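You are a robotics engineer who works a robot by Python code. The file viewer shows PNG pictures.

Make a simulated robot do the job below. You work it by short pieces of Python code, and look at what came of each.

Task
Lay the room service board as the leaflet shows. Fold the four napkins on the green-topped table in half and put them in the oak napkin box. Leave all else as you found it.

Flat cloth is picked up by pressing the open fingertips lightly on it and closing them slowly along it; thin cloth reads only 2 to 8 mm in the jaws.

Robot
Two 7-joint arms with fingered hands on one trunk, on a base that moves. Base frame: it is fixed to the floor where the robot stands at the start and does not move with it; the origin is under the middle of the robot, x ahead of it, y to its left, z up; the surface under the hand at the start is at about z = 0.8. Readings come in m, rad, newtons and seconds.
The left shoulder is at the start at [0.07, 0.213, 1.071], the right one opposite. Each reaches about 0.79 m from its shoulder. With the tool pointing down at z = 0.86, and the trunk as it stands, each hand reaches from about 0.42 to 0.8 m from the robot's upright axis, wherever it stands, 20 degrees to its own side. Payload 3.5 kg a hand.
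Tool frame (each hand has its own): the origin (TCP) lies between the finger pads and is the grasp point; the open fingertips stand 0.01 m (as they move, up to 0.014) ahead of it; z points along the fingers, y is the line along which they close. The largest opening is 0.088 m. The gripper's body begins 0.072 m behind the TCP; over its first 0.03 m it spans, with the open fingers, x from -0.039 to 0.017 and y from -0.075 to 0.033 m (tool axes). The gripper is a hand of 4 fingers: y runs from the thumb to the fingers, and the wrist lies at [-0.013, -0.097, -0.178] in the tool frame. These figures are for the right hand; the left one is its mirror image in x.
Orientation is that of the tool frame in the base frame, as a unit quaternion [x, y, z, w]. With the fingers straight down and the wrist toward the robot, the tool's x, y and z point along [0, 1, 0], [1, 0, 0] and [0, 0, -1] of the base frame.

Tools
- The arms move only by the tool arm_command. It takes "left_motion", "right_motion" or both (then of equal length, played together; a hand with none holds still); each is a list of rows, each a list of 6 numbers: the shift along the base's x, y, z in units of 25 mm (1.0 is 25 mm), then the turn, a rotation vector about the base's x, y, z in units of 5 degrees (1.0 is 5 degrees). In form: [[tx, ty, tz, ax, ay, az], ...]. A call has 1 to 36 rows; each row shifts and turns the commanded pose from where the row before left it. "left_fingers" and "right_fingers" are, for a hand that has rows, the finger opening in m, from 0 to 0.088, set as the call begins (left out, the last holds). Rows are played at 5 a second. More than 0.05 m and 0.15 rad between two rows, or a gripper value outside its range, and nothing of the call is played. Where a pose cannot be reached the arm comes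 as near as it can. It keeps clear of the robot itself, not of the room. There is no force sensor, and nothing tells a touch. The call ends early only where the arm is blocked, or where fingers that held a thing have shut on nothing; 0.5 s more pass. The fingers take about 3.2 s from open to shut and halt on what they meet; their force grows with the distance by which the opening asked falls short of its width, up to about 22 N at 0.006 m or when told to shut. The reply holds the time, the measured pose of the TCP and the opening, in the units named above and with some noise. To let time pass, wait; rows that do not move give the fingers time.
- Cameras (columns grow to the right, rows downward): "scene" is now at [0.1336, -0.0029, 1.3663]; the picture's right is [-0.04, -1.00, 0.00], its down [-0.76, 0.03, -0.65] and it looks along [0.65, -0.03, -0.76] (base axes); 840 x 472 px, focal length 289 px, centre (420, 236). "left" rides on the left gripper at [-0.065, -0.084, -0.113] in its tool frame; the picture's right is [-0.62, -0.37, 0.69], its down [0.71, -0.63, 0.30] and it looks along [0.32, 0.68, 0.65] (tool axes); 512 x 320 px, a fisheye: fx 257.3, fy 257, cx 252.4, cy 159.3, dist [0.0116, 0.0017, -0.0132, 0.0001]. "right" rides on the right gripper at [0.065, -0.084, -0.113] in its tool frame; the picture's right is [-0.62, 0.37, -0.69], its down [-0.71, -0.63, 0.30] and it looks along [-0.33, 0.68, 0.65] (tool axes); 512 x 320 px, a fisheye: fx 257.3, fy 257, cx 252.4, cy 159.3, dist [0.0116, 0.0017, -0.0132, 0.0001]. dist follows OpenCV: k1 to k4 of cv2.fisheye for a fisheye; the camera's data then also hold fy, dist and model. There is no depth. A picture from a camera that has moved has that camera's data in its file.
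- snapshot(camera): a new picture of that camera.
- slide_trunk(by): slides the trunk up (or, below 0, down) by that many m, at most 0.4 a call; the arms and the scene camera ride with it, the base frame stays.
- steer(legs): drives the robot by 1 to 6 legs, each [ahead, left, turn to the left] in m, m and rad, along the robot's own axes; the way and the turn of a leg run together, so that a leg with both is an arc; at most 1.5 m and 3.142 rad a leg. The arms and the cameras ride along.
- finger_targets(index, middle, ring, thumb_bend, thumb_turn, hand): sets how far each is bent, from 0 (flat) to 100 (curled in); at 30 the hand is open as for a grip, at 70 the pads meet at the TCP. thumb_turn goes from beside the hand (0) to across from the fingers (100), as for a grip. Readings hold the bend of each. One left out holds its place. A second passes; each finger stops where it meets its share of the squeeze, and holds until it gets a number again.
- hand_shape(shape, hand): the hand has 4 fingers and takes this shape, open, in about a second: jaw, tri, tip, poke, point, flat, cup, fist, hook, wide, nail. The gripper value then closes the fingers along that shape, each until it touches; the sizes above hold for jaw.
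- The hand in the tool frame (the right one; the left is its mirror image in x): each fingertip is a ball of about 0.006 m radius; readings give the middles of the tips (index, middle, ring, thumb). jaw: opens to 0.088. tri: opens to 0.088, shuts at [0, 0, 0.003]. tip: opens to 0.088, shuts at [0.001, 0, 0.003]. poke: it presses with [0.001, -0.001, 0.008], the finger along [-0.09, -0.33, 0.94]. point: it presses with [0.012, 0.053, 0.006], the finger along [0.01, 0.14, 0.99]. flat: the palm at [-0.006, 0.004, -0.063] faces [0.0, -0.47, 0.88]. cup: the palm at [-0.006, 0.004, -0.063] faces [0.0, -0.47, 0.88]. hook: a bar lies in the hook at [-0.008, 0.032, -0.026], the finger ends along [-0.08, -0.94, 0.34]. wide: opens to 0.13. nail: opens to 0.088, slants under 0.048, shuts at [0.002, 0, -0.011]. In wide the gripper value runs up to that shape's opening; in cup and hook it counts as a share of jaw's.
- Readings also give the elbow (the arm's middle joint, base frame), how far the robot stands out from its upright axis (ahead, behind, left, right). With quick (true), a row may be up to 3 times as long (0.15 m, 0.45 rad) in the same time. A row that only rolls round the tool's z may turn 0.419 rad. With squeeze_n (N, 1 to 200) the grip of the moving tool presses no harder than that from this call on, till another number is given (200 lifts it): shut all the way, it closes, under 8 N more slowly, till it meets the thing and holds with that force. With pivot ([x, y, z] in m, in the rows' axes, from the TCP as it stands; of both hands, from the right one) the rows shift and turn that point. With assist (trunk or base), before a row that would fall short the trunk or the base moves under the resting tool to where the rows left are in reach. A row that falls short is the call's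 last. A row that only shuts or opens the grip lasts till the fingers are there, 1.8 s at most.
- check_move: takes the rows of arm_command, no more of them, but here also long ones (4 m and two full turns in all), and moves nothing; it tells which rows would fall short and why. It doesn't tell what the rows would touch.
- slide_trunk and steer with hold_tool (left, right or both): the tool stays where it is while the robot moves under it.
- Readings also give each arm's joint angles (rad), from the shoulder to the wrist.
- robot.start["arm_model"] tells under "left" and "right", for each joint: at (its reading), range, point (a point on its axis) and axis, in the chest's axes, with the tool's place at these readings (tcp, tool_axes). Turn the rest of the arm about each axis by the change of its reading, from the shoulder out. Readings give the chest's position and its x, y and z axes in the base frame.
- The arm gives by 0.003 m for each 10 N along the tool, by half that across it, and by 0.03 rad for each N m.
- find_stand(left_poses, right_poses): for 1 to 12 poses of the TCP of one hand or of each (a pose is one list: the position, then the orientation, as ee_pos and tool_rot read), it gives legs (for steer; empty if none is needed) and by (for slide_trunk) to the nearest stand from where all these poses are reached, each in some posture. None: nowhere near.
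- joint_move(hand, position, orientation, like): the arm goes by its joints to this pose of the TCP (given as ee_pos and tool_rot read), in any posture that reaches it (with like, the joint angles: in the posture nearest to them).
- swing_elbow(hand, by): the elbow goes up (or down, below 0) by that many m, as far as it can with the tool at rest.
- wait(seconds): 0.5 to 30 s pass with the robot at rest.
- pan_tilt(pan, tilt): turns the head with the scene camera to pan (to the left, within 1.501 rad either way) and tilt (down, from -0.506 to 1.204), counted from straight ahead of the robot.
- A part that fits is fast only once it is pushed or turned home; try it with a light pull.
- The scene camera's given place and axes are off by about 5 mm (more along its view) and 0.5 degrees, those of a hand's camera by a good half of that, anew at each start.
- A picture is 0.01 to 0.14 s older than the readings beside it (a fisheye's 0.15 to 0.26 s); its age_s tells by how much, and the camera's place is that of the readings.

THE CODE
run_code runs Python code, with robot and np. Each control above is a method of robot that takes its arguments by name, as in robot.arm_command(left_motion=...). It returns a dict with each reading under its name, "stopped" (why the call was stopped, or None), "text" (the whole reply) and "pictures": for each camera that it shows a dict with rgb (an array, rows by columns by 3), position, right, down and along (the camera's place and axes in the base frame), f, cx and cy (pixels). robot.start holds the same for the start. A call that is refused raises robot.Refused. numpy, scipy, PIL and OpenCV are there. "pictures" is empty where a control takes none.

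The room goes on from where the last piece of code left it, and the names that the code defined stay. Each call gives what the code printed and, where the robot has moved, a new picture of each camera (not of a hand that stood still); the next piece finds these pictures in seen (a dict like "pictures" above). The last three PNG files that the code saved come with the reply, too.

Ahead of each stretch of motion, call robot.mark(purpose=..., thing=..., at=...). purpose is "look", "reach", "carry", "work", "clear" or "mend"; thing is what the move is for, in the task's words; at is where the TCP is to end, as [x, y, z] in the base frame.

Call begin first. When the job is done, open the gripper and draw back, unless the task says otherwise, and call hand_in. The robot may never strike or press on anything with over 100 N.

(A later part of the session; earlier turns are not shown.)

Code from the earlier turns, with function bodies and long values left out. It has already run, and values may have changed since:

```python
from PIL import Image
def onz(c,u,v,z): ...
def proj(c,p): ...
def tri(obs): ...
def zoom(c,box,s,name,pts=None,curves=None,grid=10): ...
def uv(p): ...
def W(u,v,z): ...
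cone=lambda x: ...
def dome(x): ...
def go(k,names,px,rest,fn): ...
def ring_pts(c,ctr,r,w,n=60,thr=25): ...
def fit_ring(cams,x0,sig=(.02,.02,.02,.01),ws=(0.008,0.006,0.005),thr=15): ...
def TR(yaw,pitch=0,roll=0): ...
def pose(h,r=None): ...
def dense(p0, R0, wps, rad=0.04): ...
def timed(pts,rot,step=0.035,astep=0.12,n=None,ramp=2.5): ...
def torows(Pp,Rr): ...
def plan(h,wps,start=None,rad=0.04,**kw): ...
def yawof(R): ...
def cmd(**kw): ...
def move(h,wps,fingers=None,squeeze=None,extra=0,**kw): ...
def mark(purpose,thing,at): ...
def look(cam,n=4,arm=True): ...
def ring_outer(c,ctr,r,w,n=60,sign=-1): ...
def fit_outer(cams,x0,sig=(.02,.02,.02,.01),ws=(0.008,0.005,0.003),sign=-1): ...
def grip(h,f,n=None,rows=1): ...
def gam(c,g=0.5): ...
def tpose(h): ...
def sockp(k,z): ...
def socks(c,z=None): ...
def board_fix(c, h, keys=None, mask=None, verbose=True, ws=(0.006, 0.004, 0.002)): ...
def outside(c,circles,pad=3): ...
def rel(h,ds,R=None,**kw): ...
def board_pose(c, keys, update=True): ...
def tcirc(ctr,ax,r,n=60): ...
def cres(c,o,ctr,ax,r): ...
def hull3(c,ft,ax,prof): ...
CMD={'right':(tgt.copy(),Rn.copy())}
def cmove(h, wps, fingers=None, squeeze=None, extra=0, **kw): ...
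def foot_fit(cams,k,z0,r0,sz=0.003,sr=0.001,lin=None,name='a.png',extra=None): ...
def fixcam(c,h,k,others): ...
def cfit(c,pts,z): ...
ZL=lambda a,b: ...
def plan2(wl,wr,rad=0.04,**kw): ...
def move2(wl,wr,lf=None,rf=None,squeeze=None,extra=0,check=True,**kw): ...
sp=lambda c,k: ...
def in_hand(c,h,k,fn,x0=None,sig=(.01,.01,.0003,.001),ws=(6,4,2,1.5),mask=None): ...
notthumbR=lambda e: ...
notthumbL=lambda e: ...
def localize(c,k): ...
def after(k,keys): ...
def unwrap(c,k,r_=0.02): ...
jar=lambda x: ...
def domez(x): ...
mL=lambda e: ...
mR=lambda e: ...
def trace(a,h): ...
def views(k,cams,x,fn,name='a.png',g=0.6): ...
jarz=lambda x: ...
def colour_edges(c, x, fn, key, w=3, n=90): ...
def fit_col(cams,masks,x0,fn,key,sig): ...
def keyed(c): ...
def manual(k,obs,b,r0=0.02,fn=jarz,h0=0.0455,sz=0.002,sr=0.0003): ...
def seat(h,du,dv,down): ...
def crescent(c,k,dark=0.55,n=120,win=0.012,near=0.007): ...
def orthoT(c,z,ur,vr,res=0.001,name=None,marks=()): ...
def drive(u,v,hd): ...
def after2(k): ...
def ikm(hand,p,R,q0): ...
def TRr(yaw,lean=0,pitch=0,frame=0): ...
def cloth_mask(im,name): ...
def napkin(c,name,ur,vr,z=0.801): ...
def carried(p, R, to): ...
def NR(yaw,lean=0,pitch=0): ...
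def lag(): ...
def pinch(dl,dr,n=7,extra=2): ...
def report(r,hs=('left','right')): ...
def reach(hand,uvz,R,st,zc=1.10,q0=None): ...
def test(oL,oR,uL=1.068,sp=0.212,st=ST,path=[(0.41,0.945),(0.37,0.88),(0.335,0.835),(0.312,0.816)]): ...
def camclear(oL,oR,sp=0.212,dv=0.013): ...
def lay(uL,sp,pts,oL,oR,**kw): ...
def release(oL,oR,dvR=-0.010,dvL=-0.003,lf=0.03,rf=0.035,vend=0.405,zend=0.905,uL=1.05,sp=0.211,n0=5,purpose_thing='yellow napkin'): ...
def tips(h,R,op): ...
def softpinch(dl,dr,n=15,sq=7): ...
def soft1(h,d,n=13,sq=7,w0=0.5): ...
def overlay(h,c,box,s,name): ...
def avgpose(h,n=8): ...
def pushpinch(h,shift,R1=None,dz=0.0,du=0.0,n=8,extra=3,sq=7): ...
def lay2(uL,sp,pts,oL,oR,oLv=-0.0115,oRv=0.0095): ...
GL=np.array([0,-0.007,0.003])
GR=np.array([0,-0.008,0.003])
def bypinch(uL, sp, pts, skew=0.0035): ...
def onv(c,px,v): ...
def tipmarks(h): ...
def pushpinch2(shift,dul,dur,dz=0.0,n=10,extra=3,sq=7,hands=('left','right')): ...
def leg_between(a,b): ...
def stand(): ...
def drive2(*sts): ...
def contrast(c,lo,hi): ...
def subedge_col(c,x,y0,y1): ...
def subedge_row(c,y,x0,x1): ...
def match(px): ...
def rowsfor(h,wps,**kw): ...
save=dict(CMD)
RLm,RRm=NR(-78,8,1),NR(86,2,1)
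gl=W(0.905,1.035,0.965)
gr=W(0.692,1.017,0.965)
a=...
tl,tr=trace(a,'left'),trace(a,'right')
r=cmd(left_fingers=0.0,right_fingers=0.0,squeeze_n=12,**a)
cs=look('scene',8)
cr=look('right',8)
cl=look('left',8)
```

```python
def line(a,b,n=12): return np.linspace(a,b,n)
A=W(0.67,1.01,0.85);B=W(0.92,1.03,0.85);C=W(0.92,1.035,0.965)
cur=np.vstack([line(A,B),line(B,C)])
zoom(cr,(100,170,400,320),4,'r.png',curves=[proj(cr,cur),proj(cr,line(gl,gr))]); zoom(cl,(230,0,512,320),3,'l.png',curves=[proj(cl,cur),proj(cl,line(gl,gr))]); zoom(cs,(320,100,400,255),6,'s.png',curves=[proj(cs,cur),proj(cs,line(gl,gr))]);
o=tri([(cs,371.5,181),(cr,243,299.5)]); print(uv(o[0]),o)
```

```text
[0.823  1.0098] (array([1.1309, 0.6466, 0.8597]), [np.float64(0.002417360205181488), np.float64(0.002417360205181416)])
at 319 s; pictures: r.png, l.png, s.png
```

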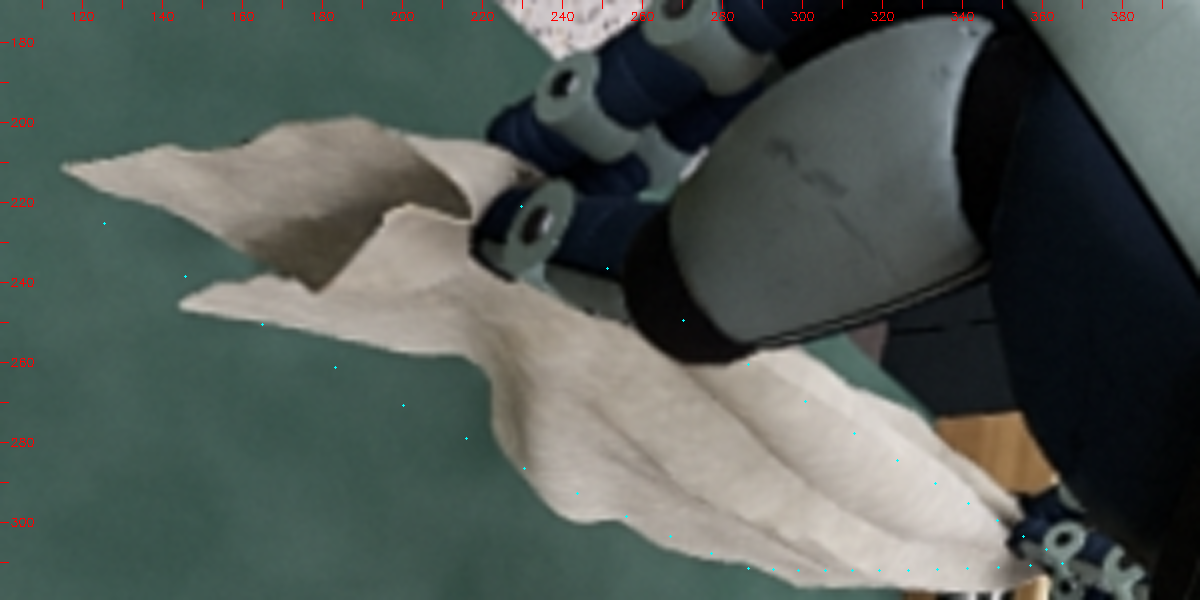

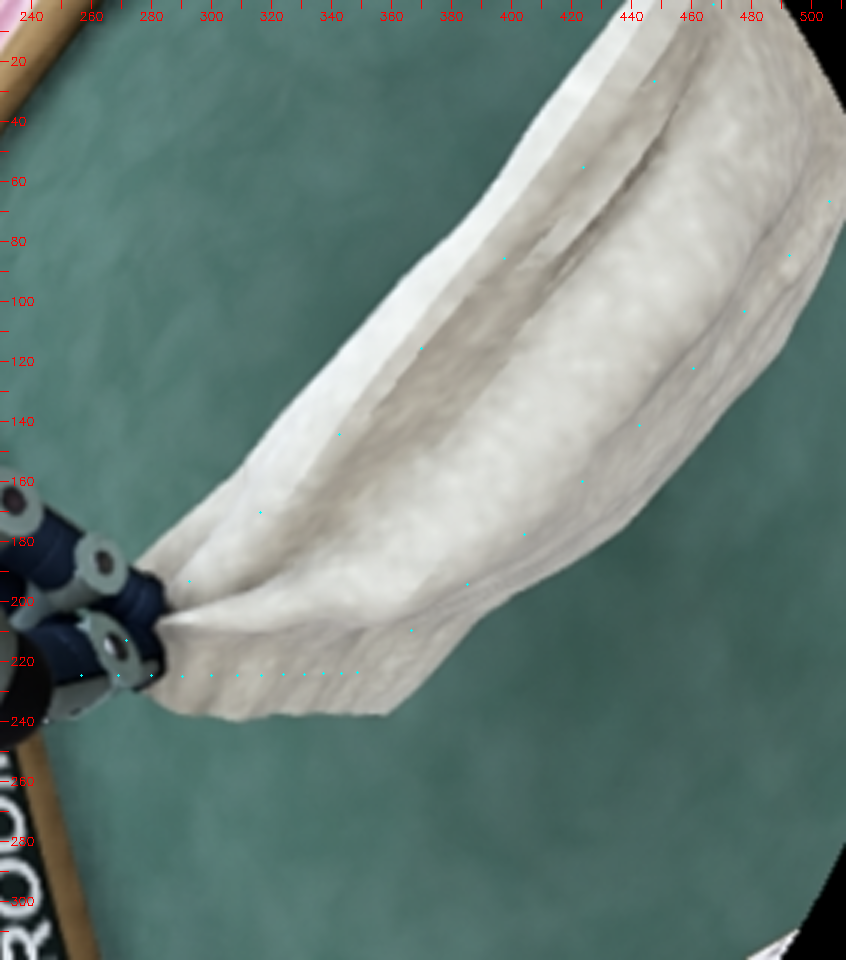

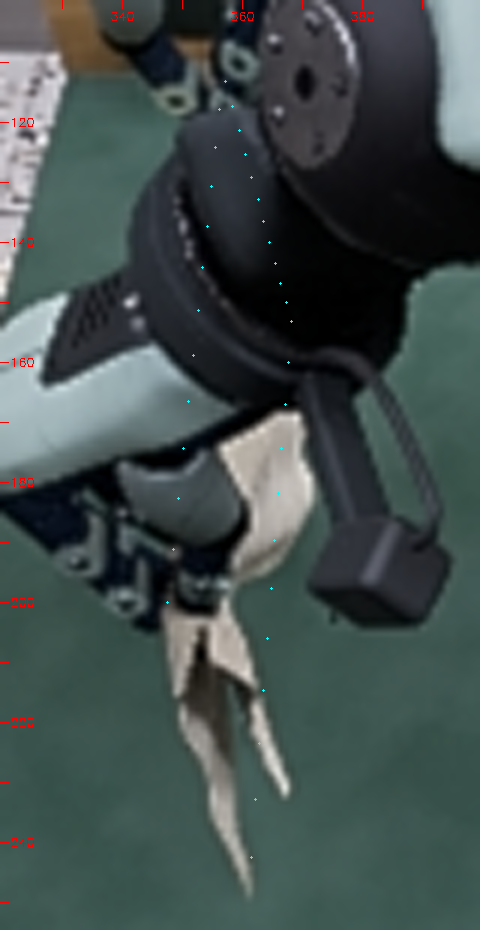

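```python
ST=(0.288,0.360,-13.3); oL=(-79,34,6); oR=(81,6,5)
wl,wr=bypinch(1.072,0.220,[(0.445,0.938,oL,oR)],skew=0.003)
wl=carried(*wl[0],ST); wr=carried(*wr[0],ST); print(uv(wl[0]),uv(wr[0]))
mark('carry','white napkin',wl[0])
r=move2([wl],[wr],step=0.022,astep=0.08,ramp=3); lag()
cs=look('scene',6); cl=look('left',6); cr=look('right',6)
zoom(contrast(cs,20,250),(270,110,380,230),7,'s.png'); zoom(contrast(cr,40,230),(100,150,380,320),4,'r.png'); zoom(contrast(cl,60,245),(230,0,512,320),3,'l.png')
```

```text
[1.0117 1.1549] [0.7954 1.1163]
t 321.6 stopped None
left uvz [1.0097 1.156  0.9409] yaw -63.3 tilt 34.1 gap 0.0 q [1.909, 0.513, 0.717, 0.923, 0.087, -0.466, -1.866]
right uvz [0.798  1.1165 0.9415] yaw 96.5 tilt 8.0 gap 0.0 q [1.977, -0.34, 0.71, 0.859, -0.133, -0.723, -1.086]
left lag mm [-1.9  1.1 -0.3] [[-0.0078, -0.0035, 0.0022], [0.0097, -0.0011, 0.0043], [-0.0013, -0.0098, 0.0033]]
right lag mm [ 2.6  0.2 -0.1] [[0.0059, -0.0027, 0.0016], [-0.0085, 0.0001, 0.0039], [-0.003, -0.0126, 0.0028]]
at 322 s; pictures: scene, right, left, s.png, r.png, l.png
```

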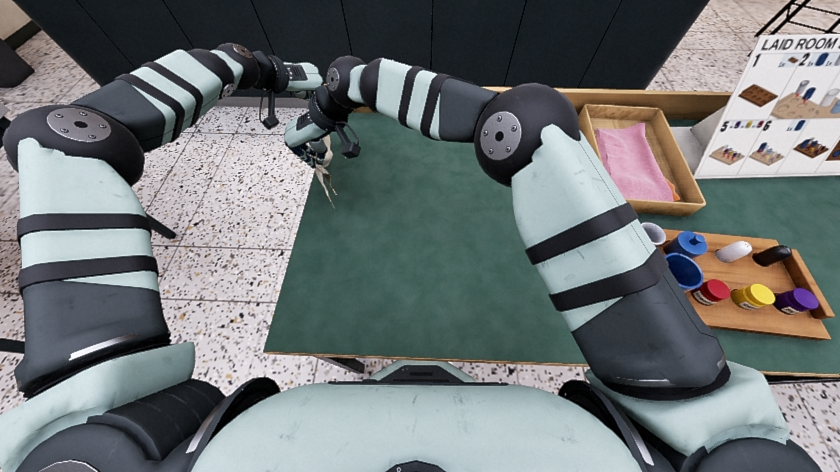

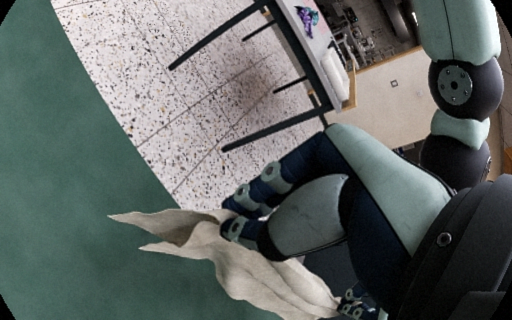

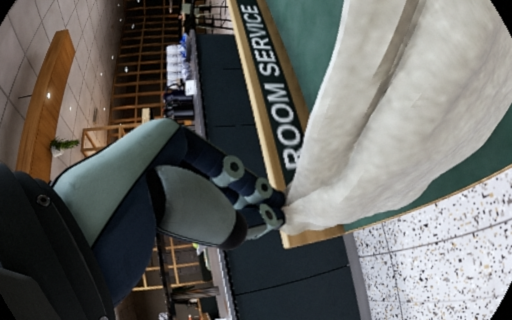

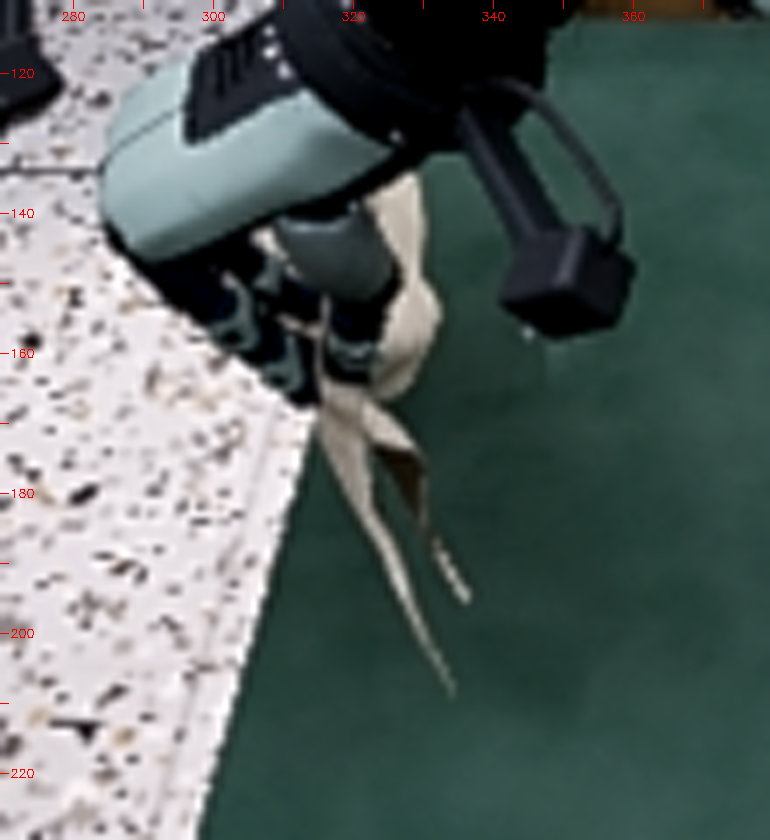

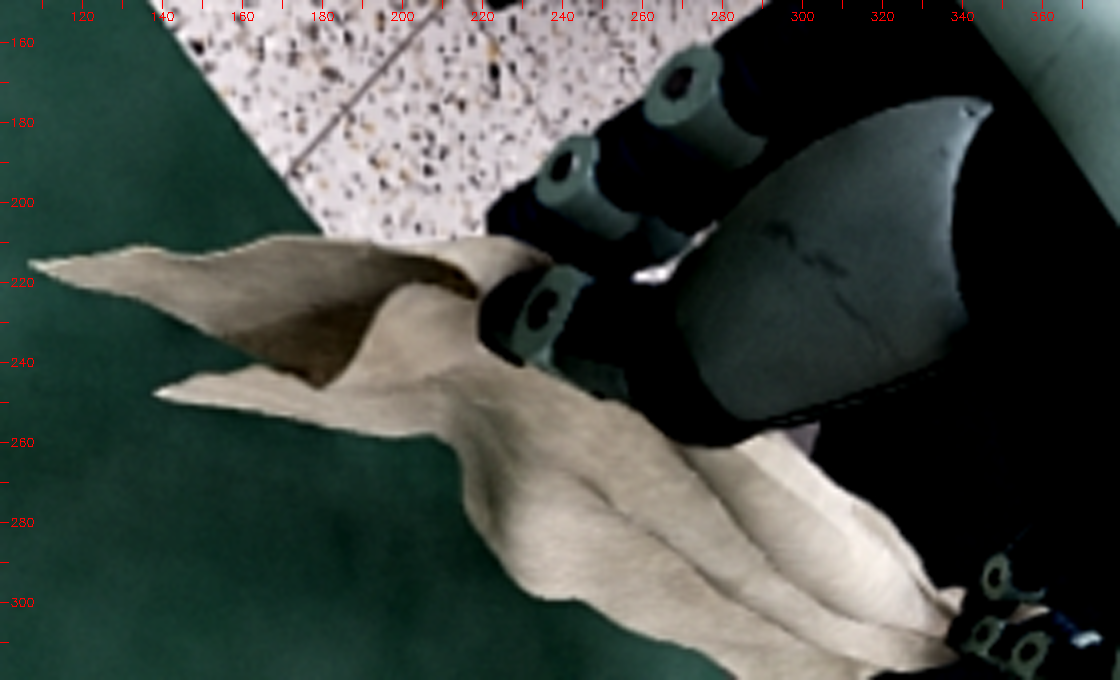

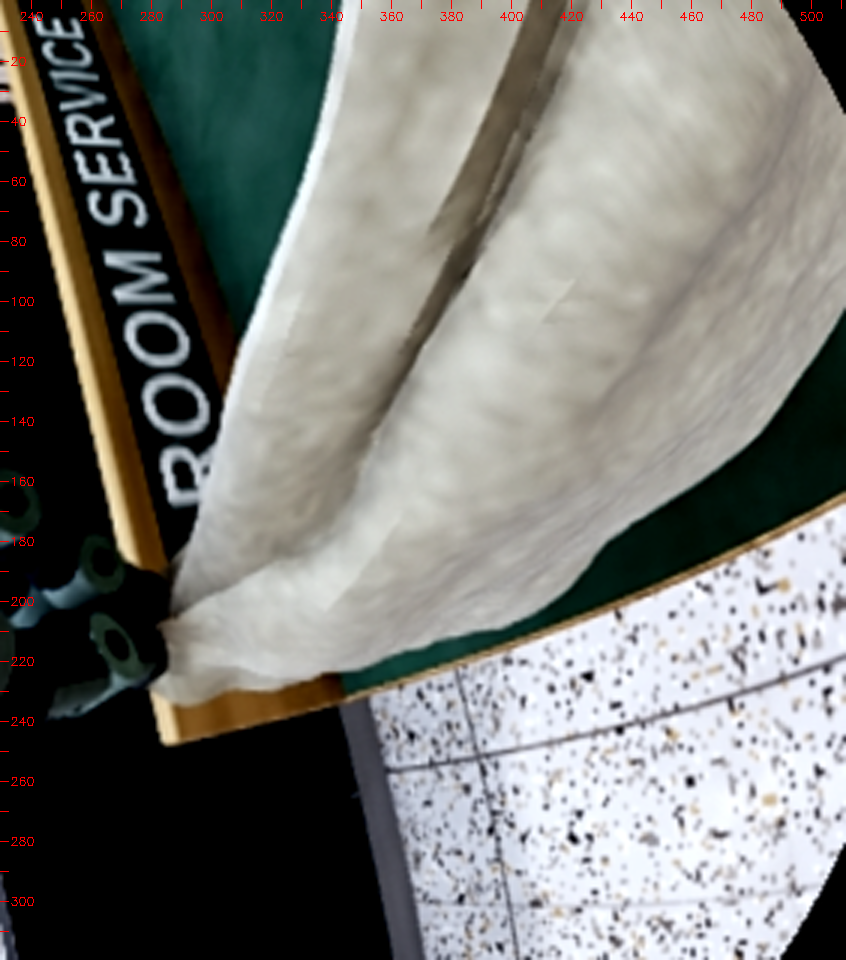

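```python
zoom(cs,(570,95,710,220),7,'s.png')
for z in (0.825,0.835,0.845):
    print(z,[uv(onz(cs,*p,z)).round(3).tolist() for p in [(644,123.5),(597,129),(614,196),(671,201)]])
orthoT(cs,0.83,(0.76,1.16),(0.2,0.5),0.0005,'o.png');
```

```text
0.825 [[1.092, 0.286], [1.064, 0.422], [0.834, 0.44], [0.825, 0.312]]
0.835 [[1.079, 0.297], [1.051, 0.43], [0.826, 0.448], [0.817, 0.322]]
0.845 [[1.066, 0.308], [1.039, 0.439], [0.818, 0.456], [0.809, 0.332]]
at 322 s; pictures: s.png, o.png
```

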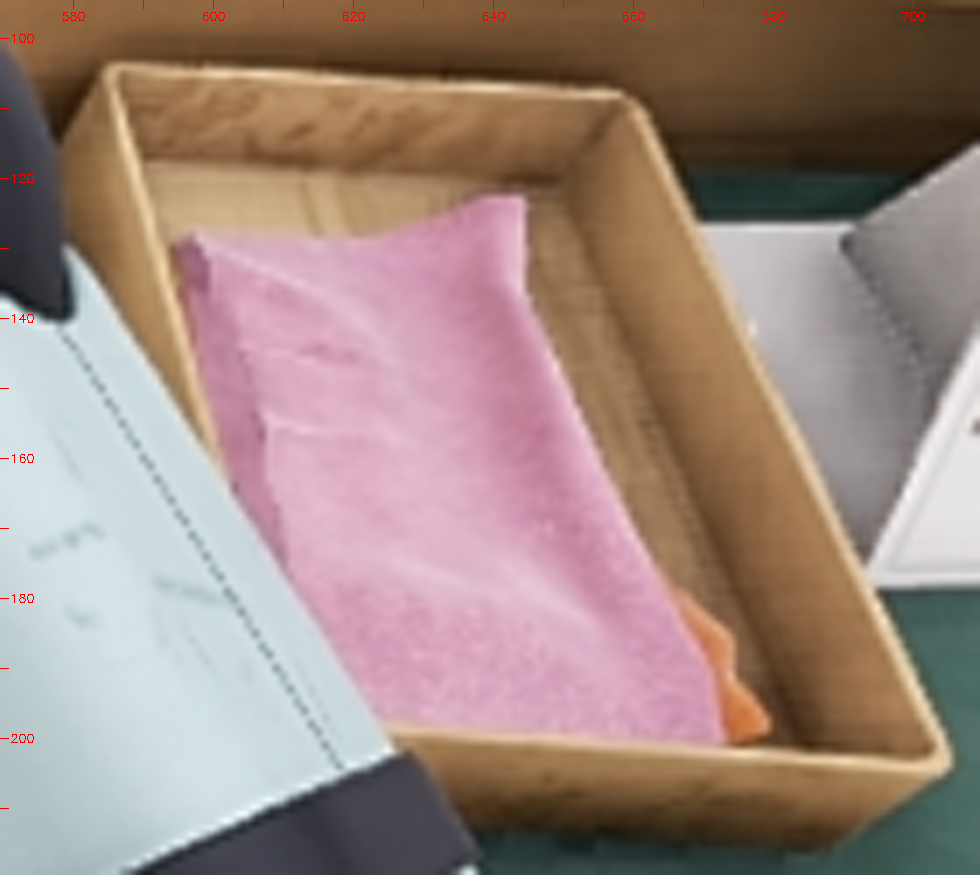

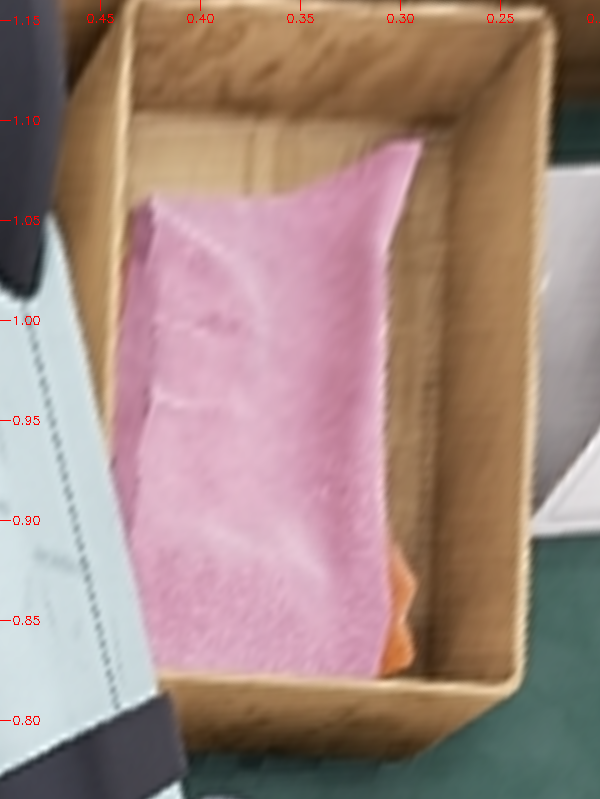

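```python
mark('carry','white napkin',W(1.074,0.46,0.94))
r=drive2((0.277,0.63,-5.5),(0.290,0.382,-13.3))
cs=look('scene',6); cl=look('left',6); cr=look('right',6)
zoom(contrast(cs,20,250),(280,110,430,230),7,'s.png'); zoom(cr,(80,130,380,320),4,'r.png'); zoom(cl,(230,0,512,320),3,'l.png')
```

```text
[[ 0.007 -0.243 -0.135]
 [ 0.053 -0.243 -0.136]] took 3.9 at [  0.293    0.3923 -13.4321] None
t 325.5 stopped None
left uvz [1.0748 0.4693 0.9408] yaw -79.0 tilt 34.3 gap 0.0 q [1.909, 0.513, 0.717, 0.923, 0.087, -0.464, -1.866]
right uvz [0.8587 0.4889 0.9416] yaw 80.9 tilt 8.0 gap 0.0 q [1.977, -0.344, 0.707, 0.853, -0.131, -0.724, -1.086]
at 326 s; pictures: scene, right, left, s.png, r.png, l.png
```

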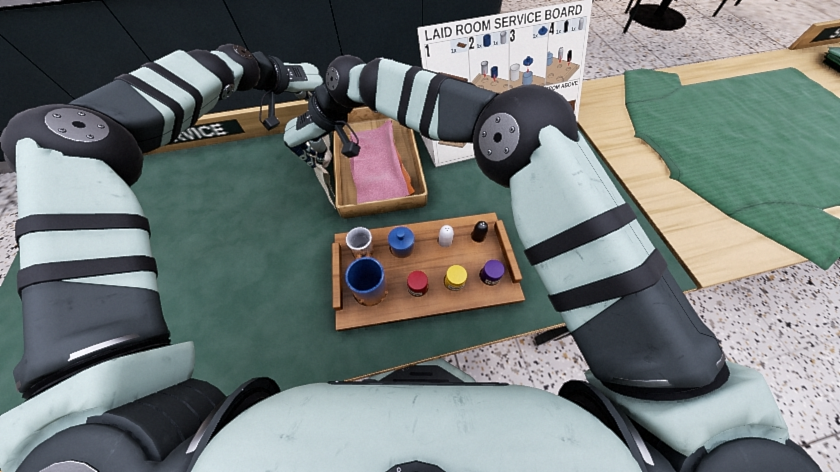

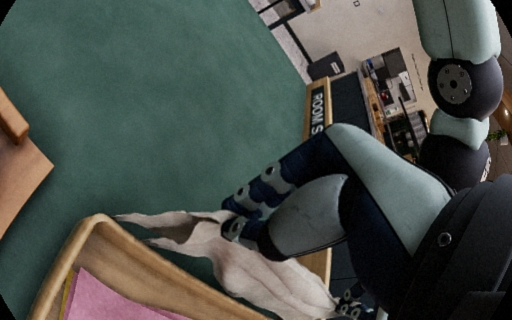

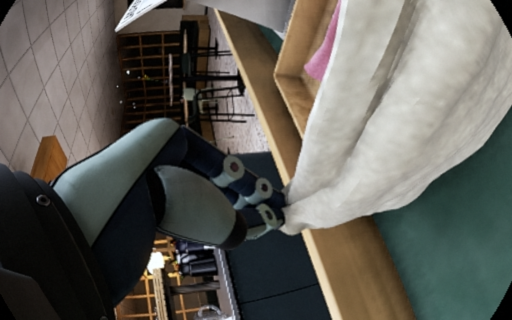

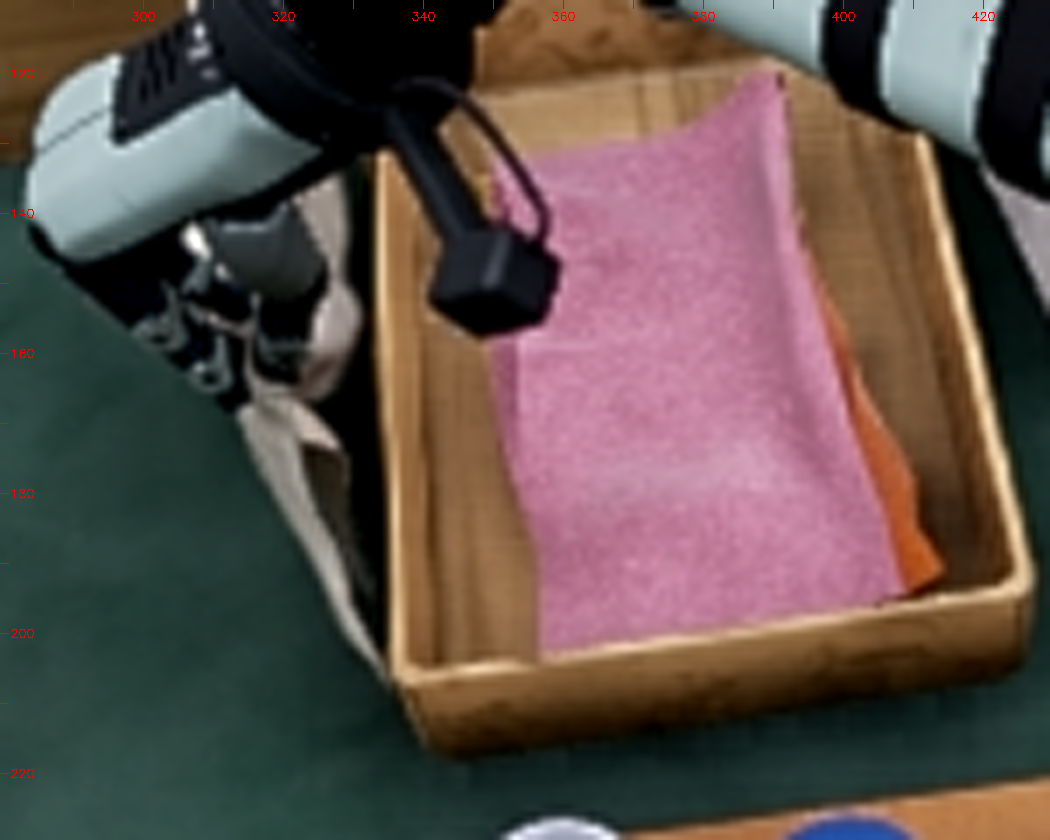

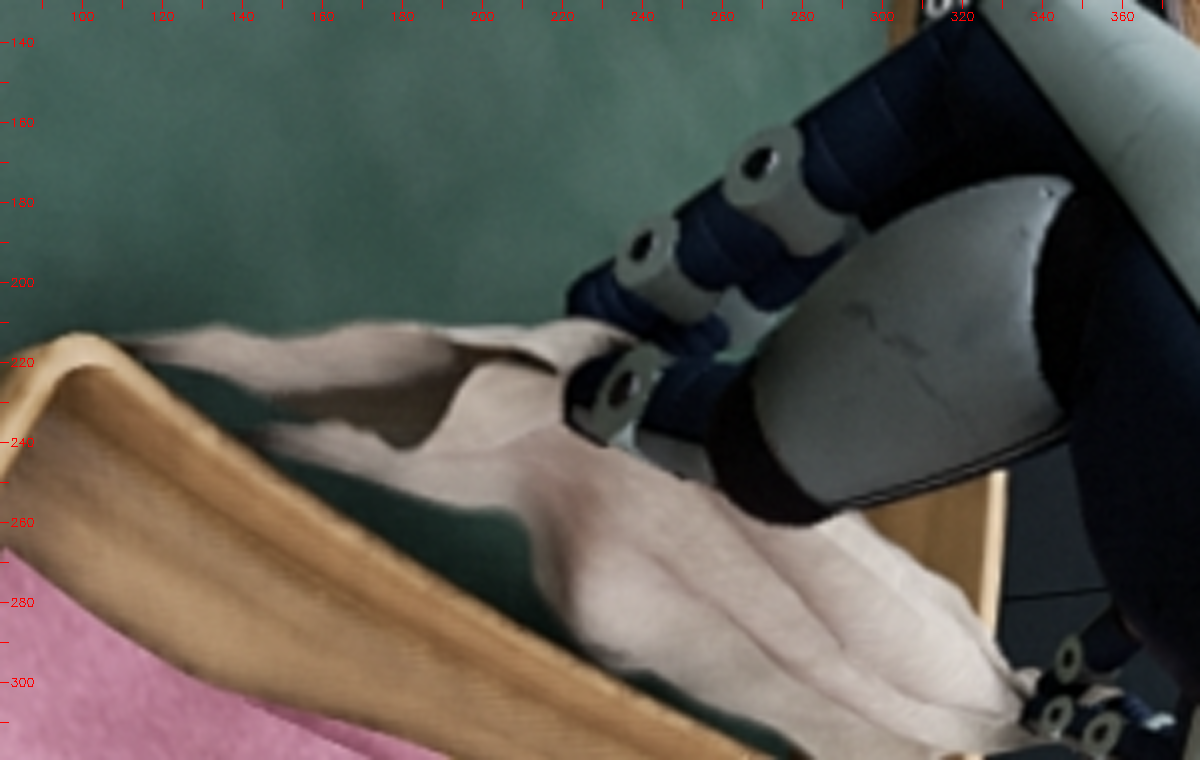

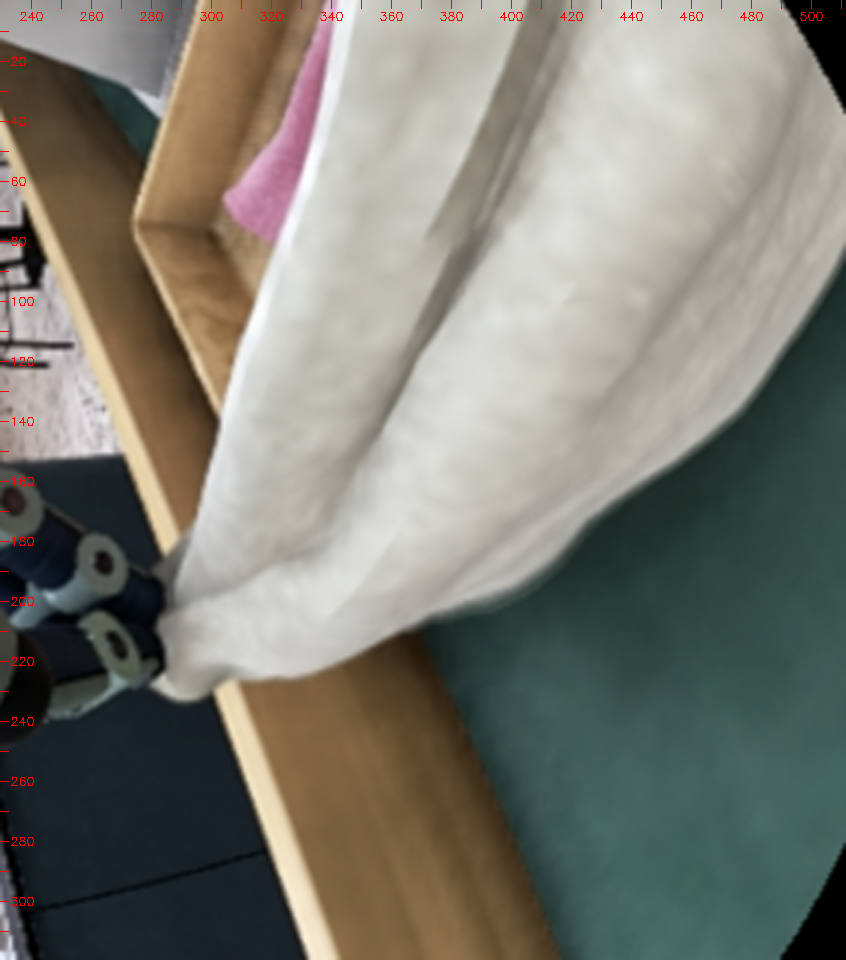

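```python
st=stand()
for uL in (1.066,1.07,1.074):
    print(uL,[ (round(e[1],2),e[0][3].round(2)) for e in [reach('left',(uL,0.308,0.843),NR(*o),st) for o in [(-79,35,7),(-79,37,7)]]])
oL=(-79,34,6)
wl,wr=bypinch(1.080,0.212,[(0.474,0.915,oL,(81,7,5),0.015),(0.425,0.905,oL,(81,6,3))],skew=0.003)
mark('carry','white napkin',wl[-1][0])
r=move2(wl,wr,step=0.015,ramp=2.5); lag()
cs=look('scene',6); cl=look('left',6); cr=look('right',6)
zoom(contrast(cs,20,250),(280,110,430,230),7,'s.png'); zoom(cr,(80,110,380,320),4,'r.png'); zoom(cl,(230,0,512,320),3,'l.png')
```

```text
1.066 [(np.float64(0.0), np.float64(0.45)), (np.float64(0.0), np.float64(0.53))]
1.07 [(np.float64(0.0), np.float64(0.31)), (np.float64(0.0), np.float64(0.45))]
1.074 [(np.float64(0.28), np.float64(0.29)), (np.float64(0.0), np.float64(0.31))]
t 328.1 stopped None
left uvz [1.0789 0.4146 0.9083] yaw -79.1 tilt 34.4 gap 0.0 q [1.799, 0.379, 0.737, 0.817, 0.063, -0.412, -1.812]
right uvz [0.8687 0.4355 0.908 ] yaw 81.3 tilt 6.8 gap 0.0 q [1.929, -0.264, 0.628, 0.888, -0.182, -0.731, -1.152]
left lag mm [-0.8 -0.5  0.1] [[-0.0078, -0.0035, 0.0022], [0.0097, -0.0011, 0.0043], [0.0004, -0.0099, 0.0028]]
right lag mm [-0.2 -0.2 -0.4] [[0.0059, -0.0027, 0.0016], [-0.0085, 0.0001, 0.0039], [-0.003, -0.0126, 0.0028]]
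at 328 s; pictures: scene, right, left, s.png, r.png, l.png
```

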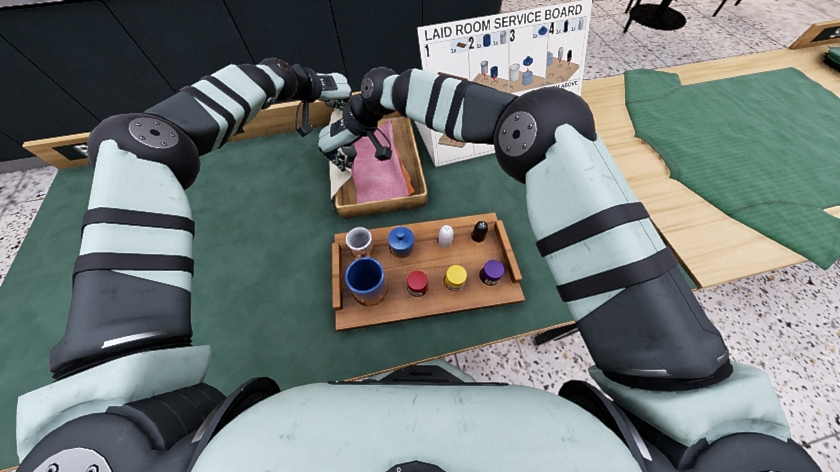

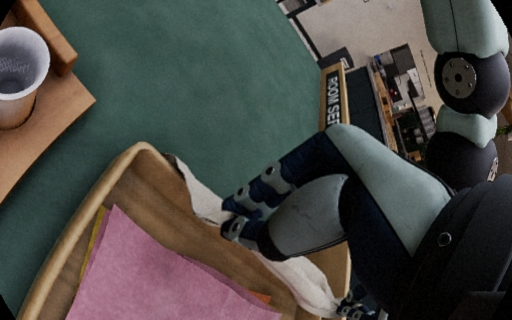

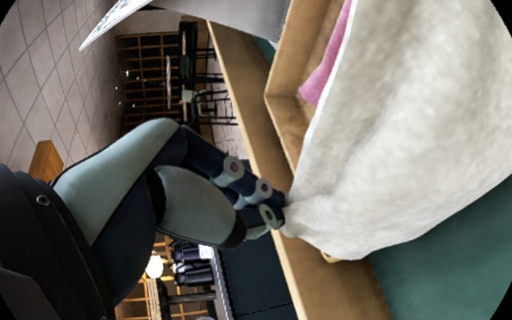

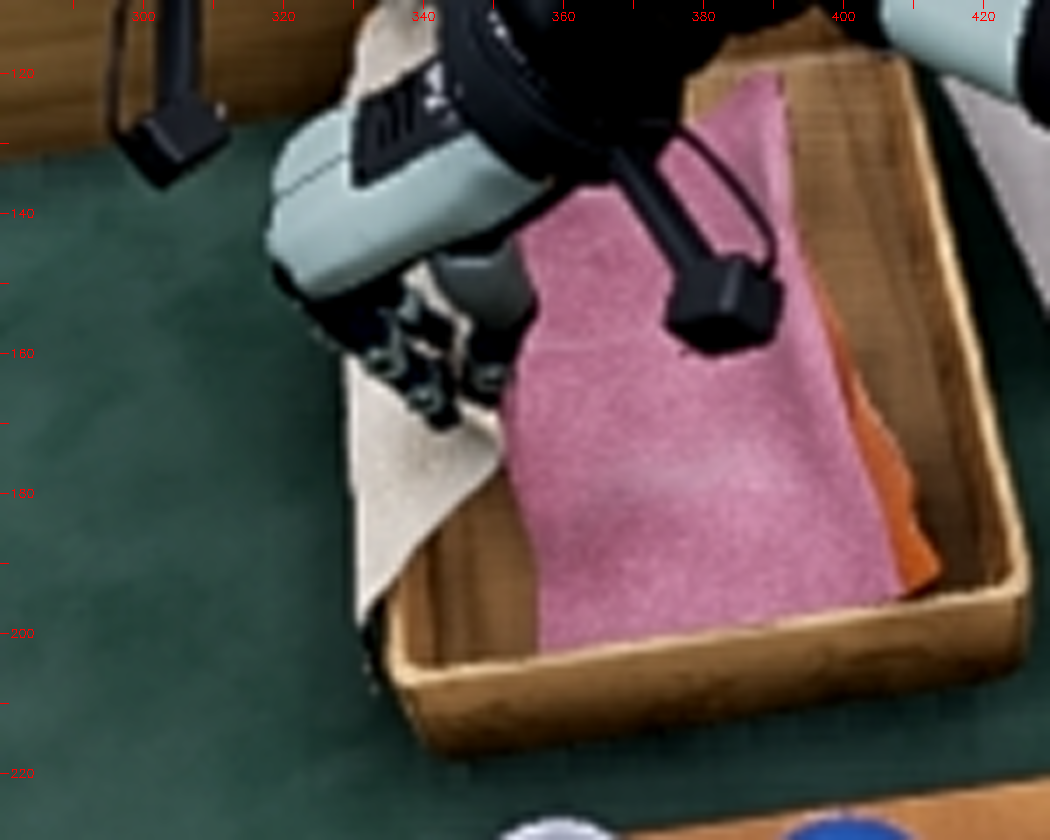

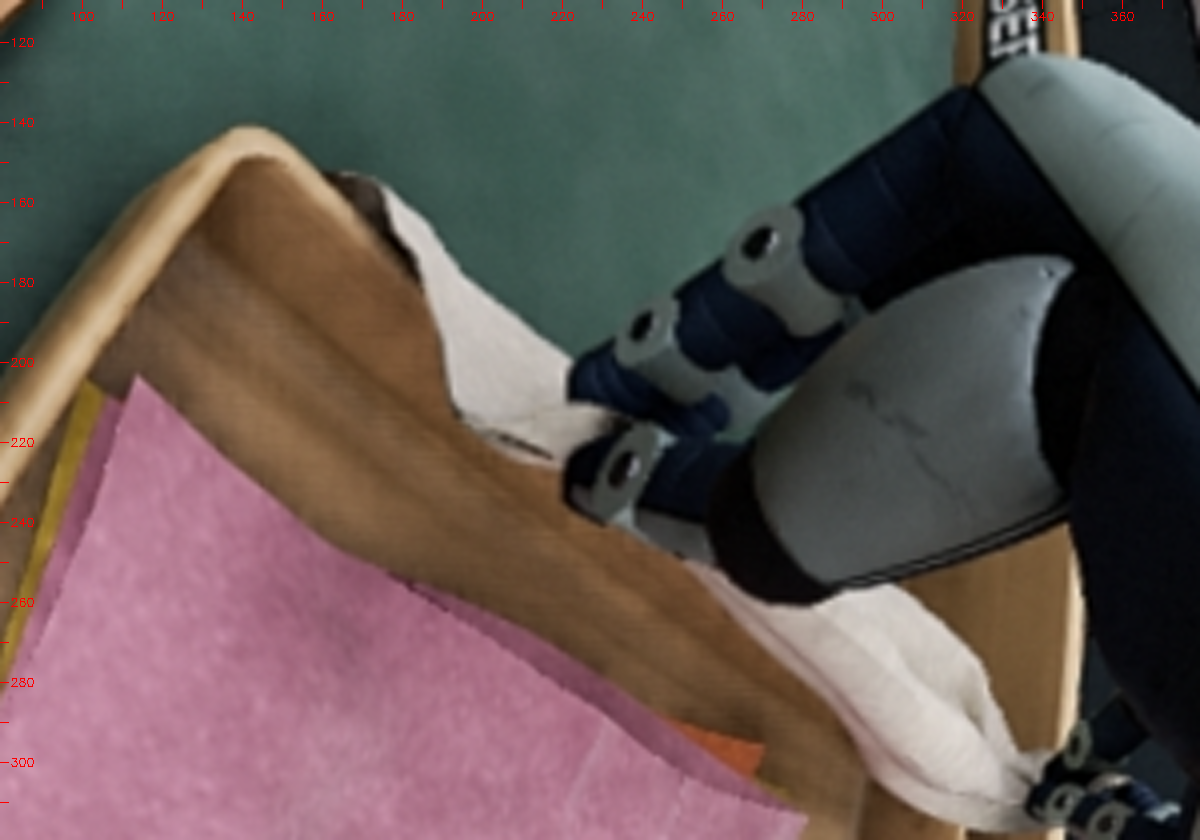

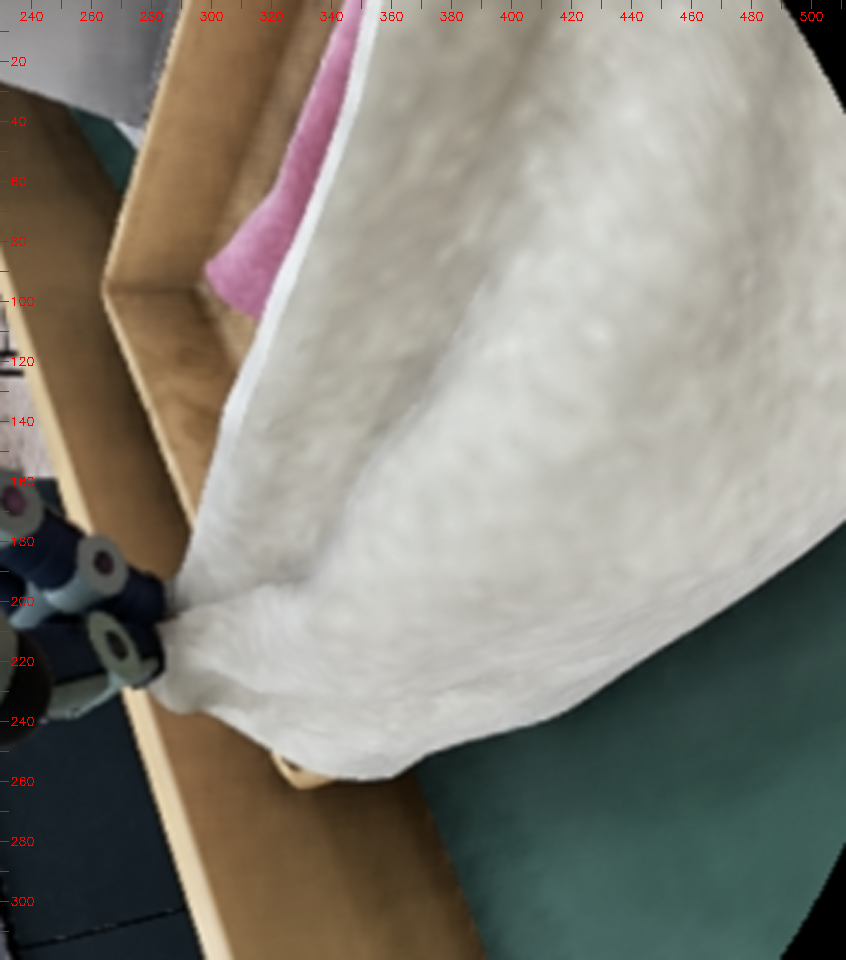

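```python
oL2=(-79,37,7); oR2=(81,5,0)
wa=bypinch(1.078,0.211,[(0.385,0.878,(-79,35,6),(81,6,2),0.03)]); wb=bypinch(1.073,0.211,[(0.345,0.853,oL2,oR2,0.03)]); wc=bypinch(1.069,0.211,[(0.316,0.839,oL2,oR2)])
wl=wa[0]+wb[0]+wc[0]; wr=wa[1]+wb[1]+wc[1]
mark('carry','white napkin',wl[-1][0])
r=move2(wl,wr,step=0.015,ramp=2.5); lag()
cs=look('scene',6); cl=look('left',6); cr=look('right',6)
orthoT(contrast(cs,0,255),0.824,(0.76,1.2),(0.2,0.52),0.0005,'o.png')
zoom(cr,(160,50,380,320),4,'r.png'); zoom(cl,(230,0,512,320),3,'l.png')
```

```text
t 330.8 stopped None
left uvz [1.0692 0.3045 0.8421] yaw -79.0 tilt 37.4 gap 0.0 q [1.583, 0.099, 0.747, 0.578, 0.03, -0.265, -1.742]
right uvz [0.859  0.326  0.8423] yaw 80.9 tilt 5.3 gap 0.0 q [1.895, -0.086, 0.469, 1.063, -0.271, -0.663, -1.29]
left lag mm [ 0.7 -1.1 -0.1] [[-0.0078, -0.0035, 0.0022], [0.0097, -0.0011, 0.0043], [0.0004, -0.0099, 0.0028]]
right lag mm [ 0.  -1.4  0.3] [[0.0059, -0.0027, 0.0016], [-0.0085, 0.0001, 0.0039], [-0.003, -0.0126, 0.0028]]
at 331 s; pictures: scene, right, left, o.png, r.png, l.png
```

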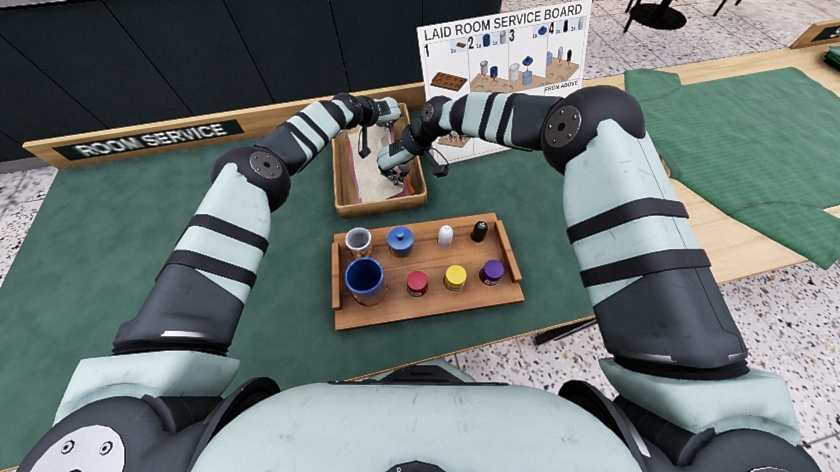

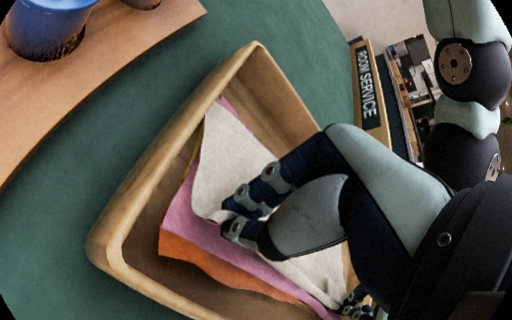

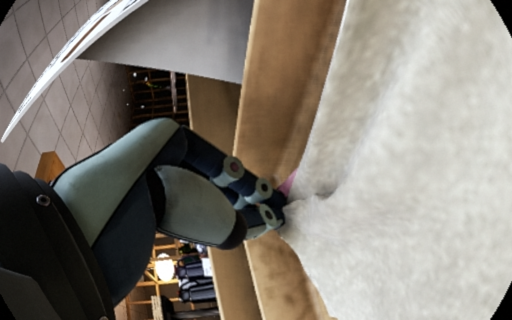

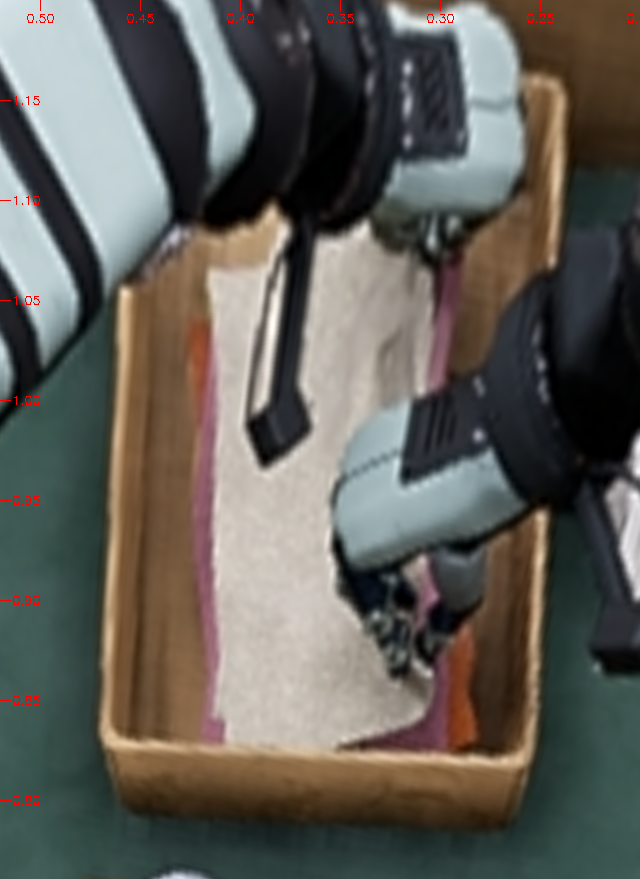

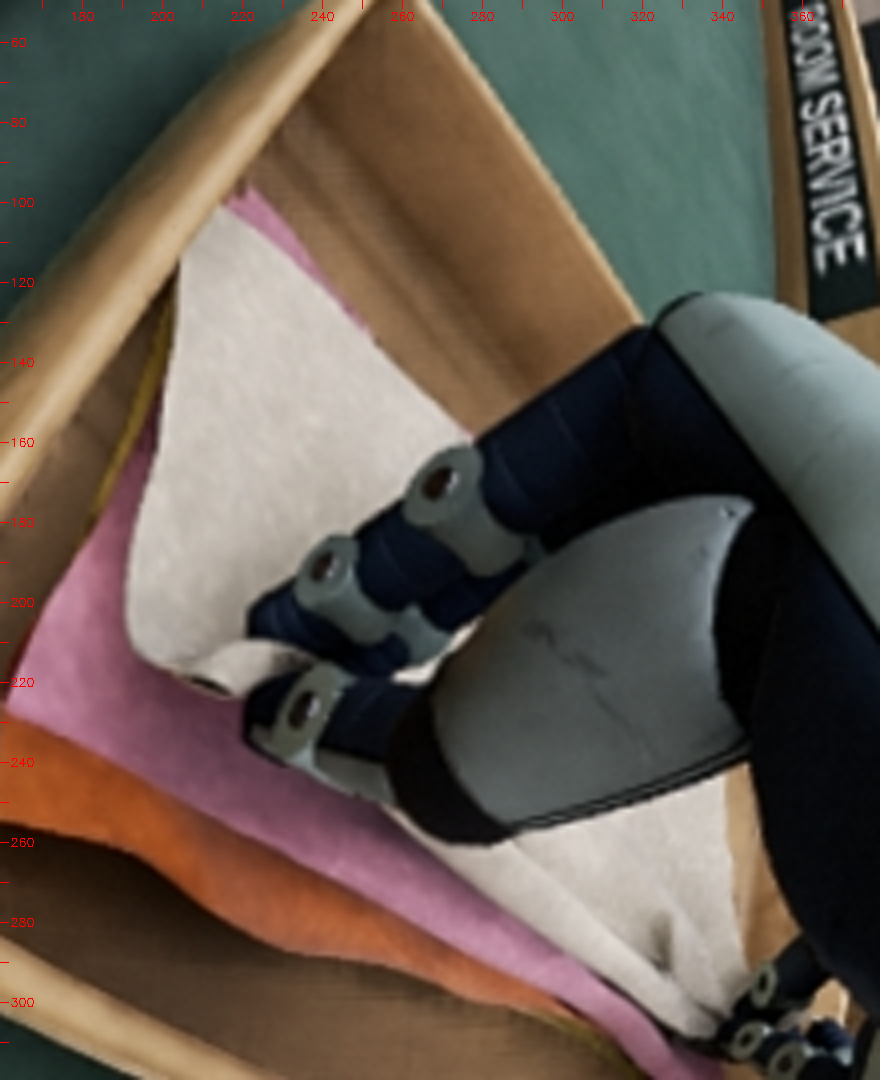

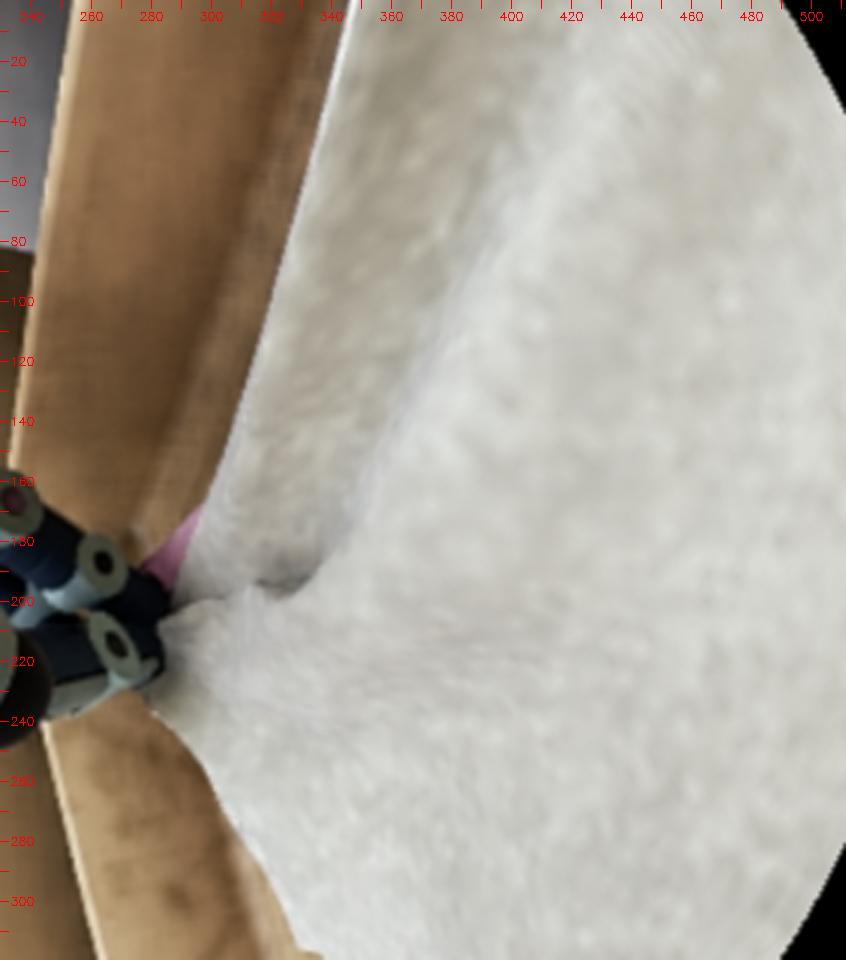

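```python
r=release((-78,22,2),(78,3),dvR=-0.010,dvL=-0.004,lf=0.035,rf=0.04,uL=1.02,sp=0.225,vend=0.395,zend=0.935,purpose_thing='white napkin')
cs=look('scene',6); cl=look('left',6); cr=look('right',6)
Image.fromarray(np.hstack([orthoT(c,0.824,(0.76,1.16),(0.22,0.5),0.0006)[1] for c in (cs,cl,cr)])).save('o.png')
zoom(contrast(cl,40,250),(250,0,512,320),3,'l.png'); zoom(contrast(cr,20,240),(120,150,380,320),4,'r.png');
```

```text
t 334.9 stopped None
left uvz [1.0199 0.388  0.9353] yaw -77.8 tilt 21.9 gap 0.0346 q [1.957, 0.375, 0.787, 1.004, 0.312, -0.489, -1.714]
right uvz [0.7944 0.4005 0.9349] yaw 78.3 tilt 3.4 gap 0.0393 q [2.231, -0.11, 0.641, 1.429, -0.157, -0.545, -1.091]
at 335 s; pictures: scene, right, left, o.png, l.png, r.png
```

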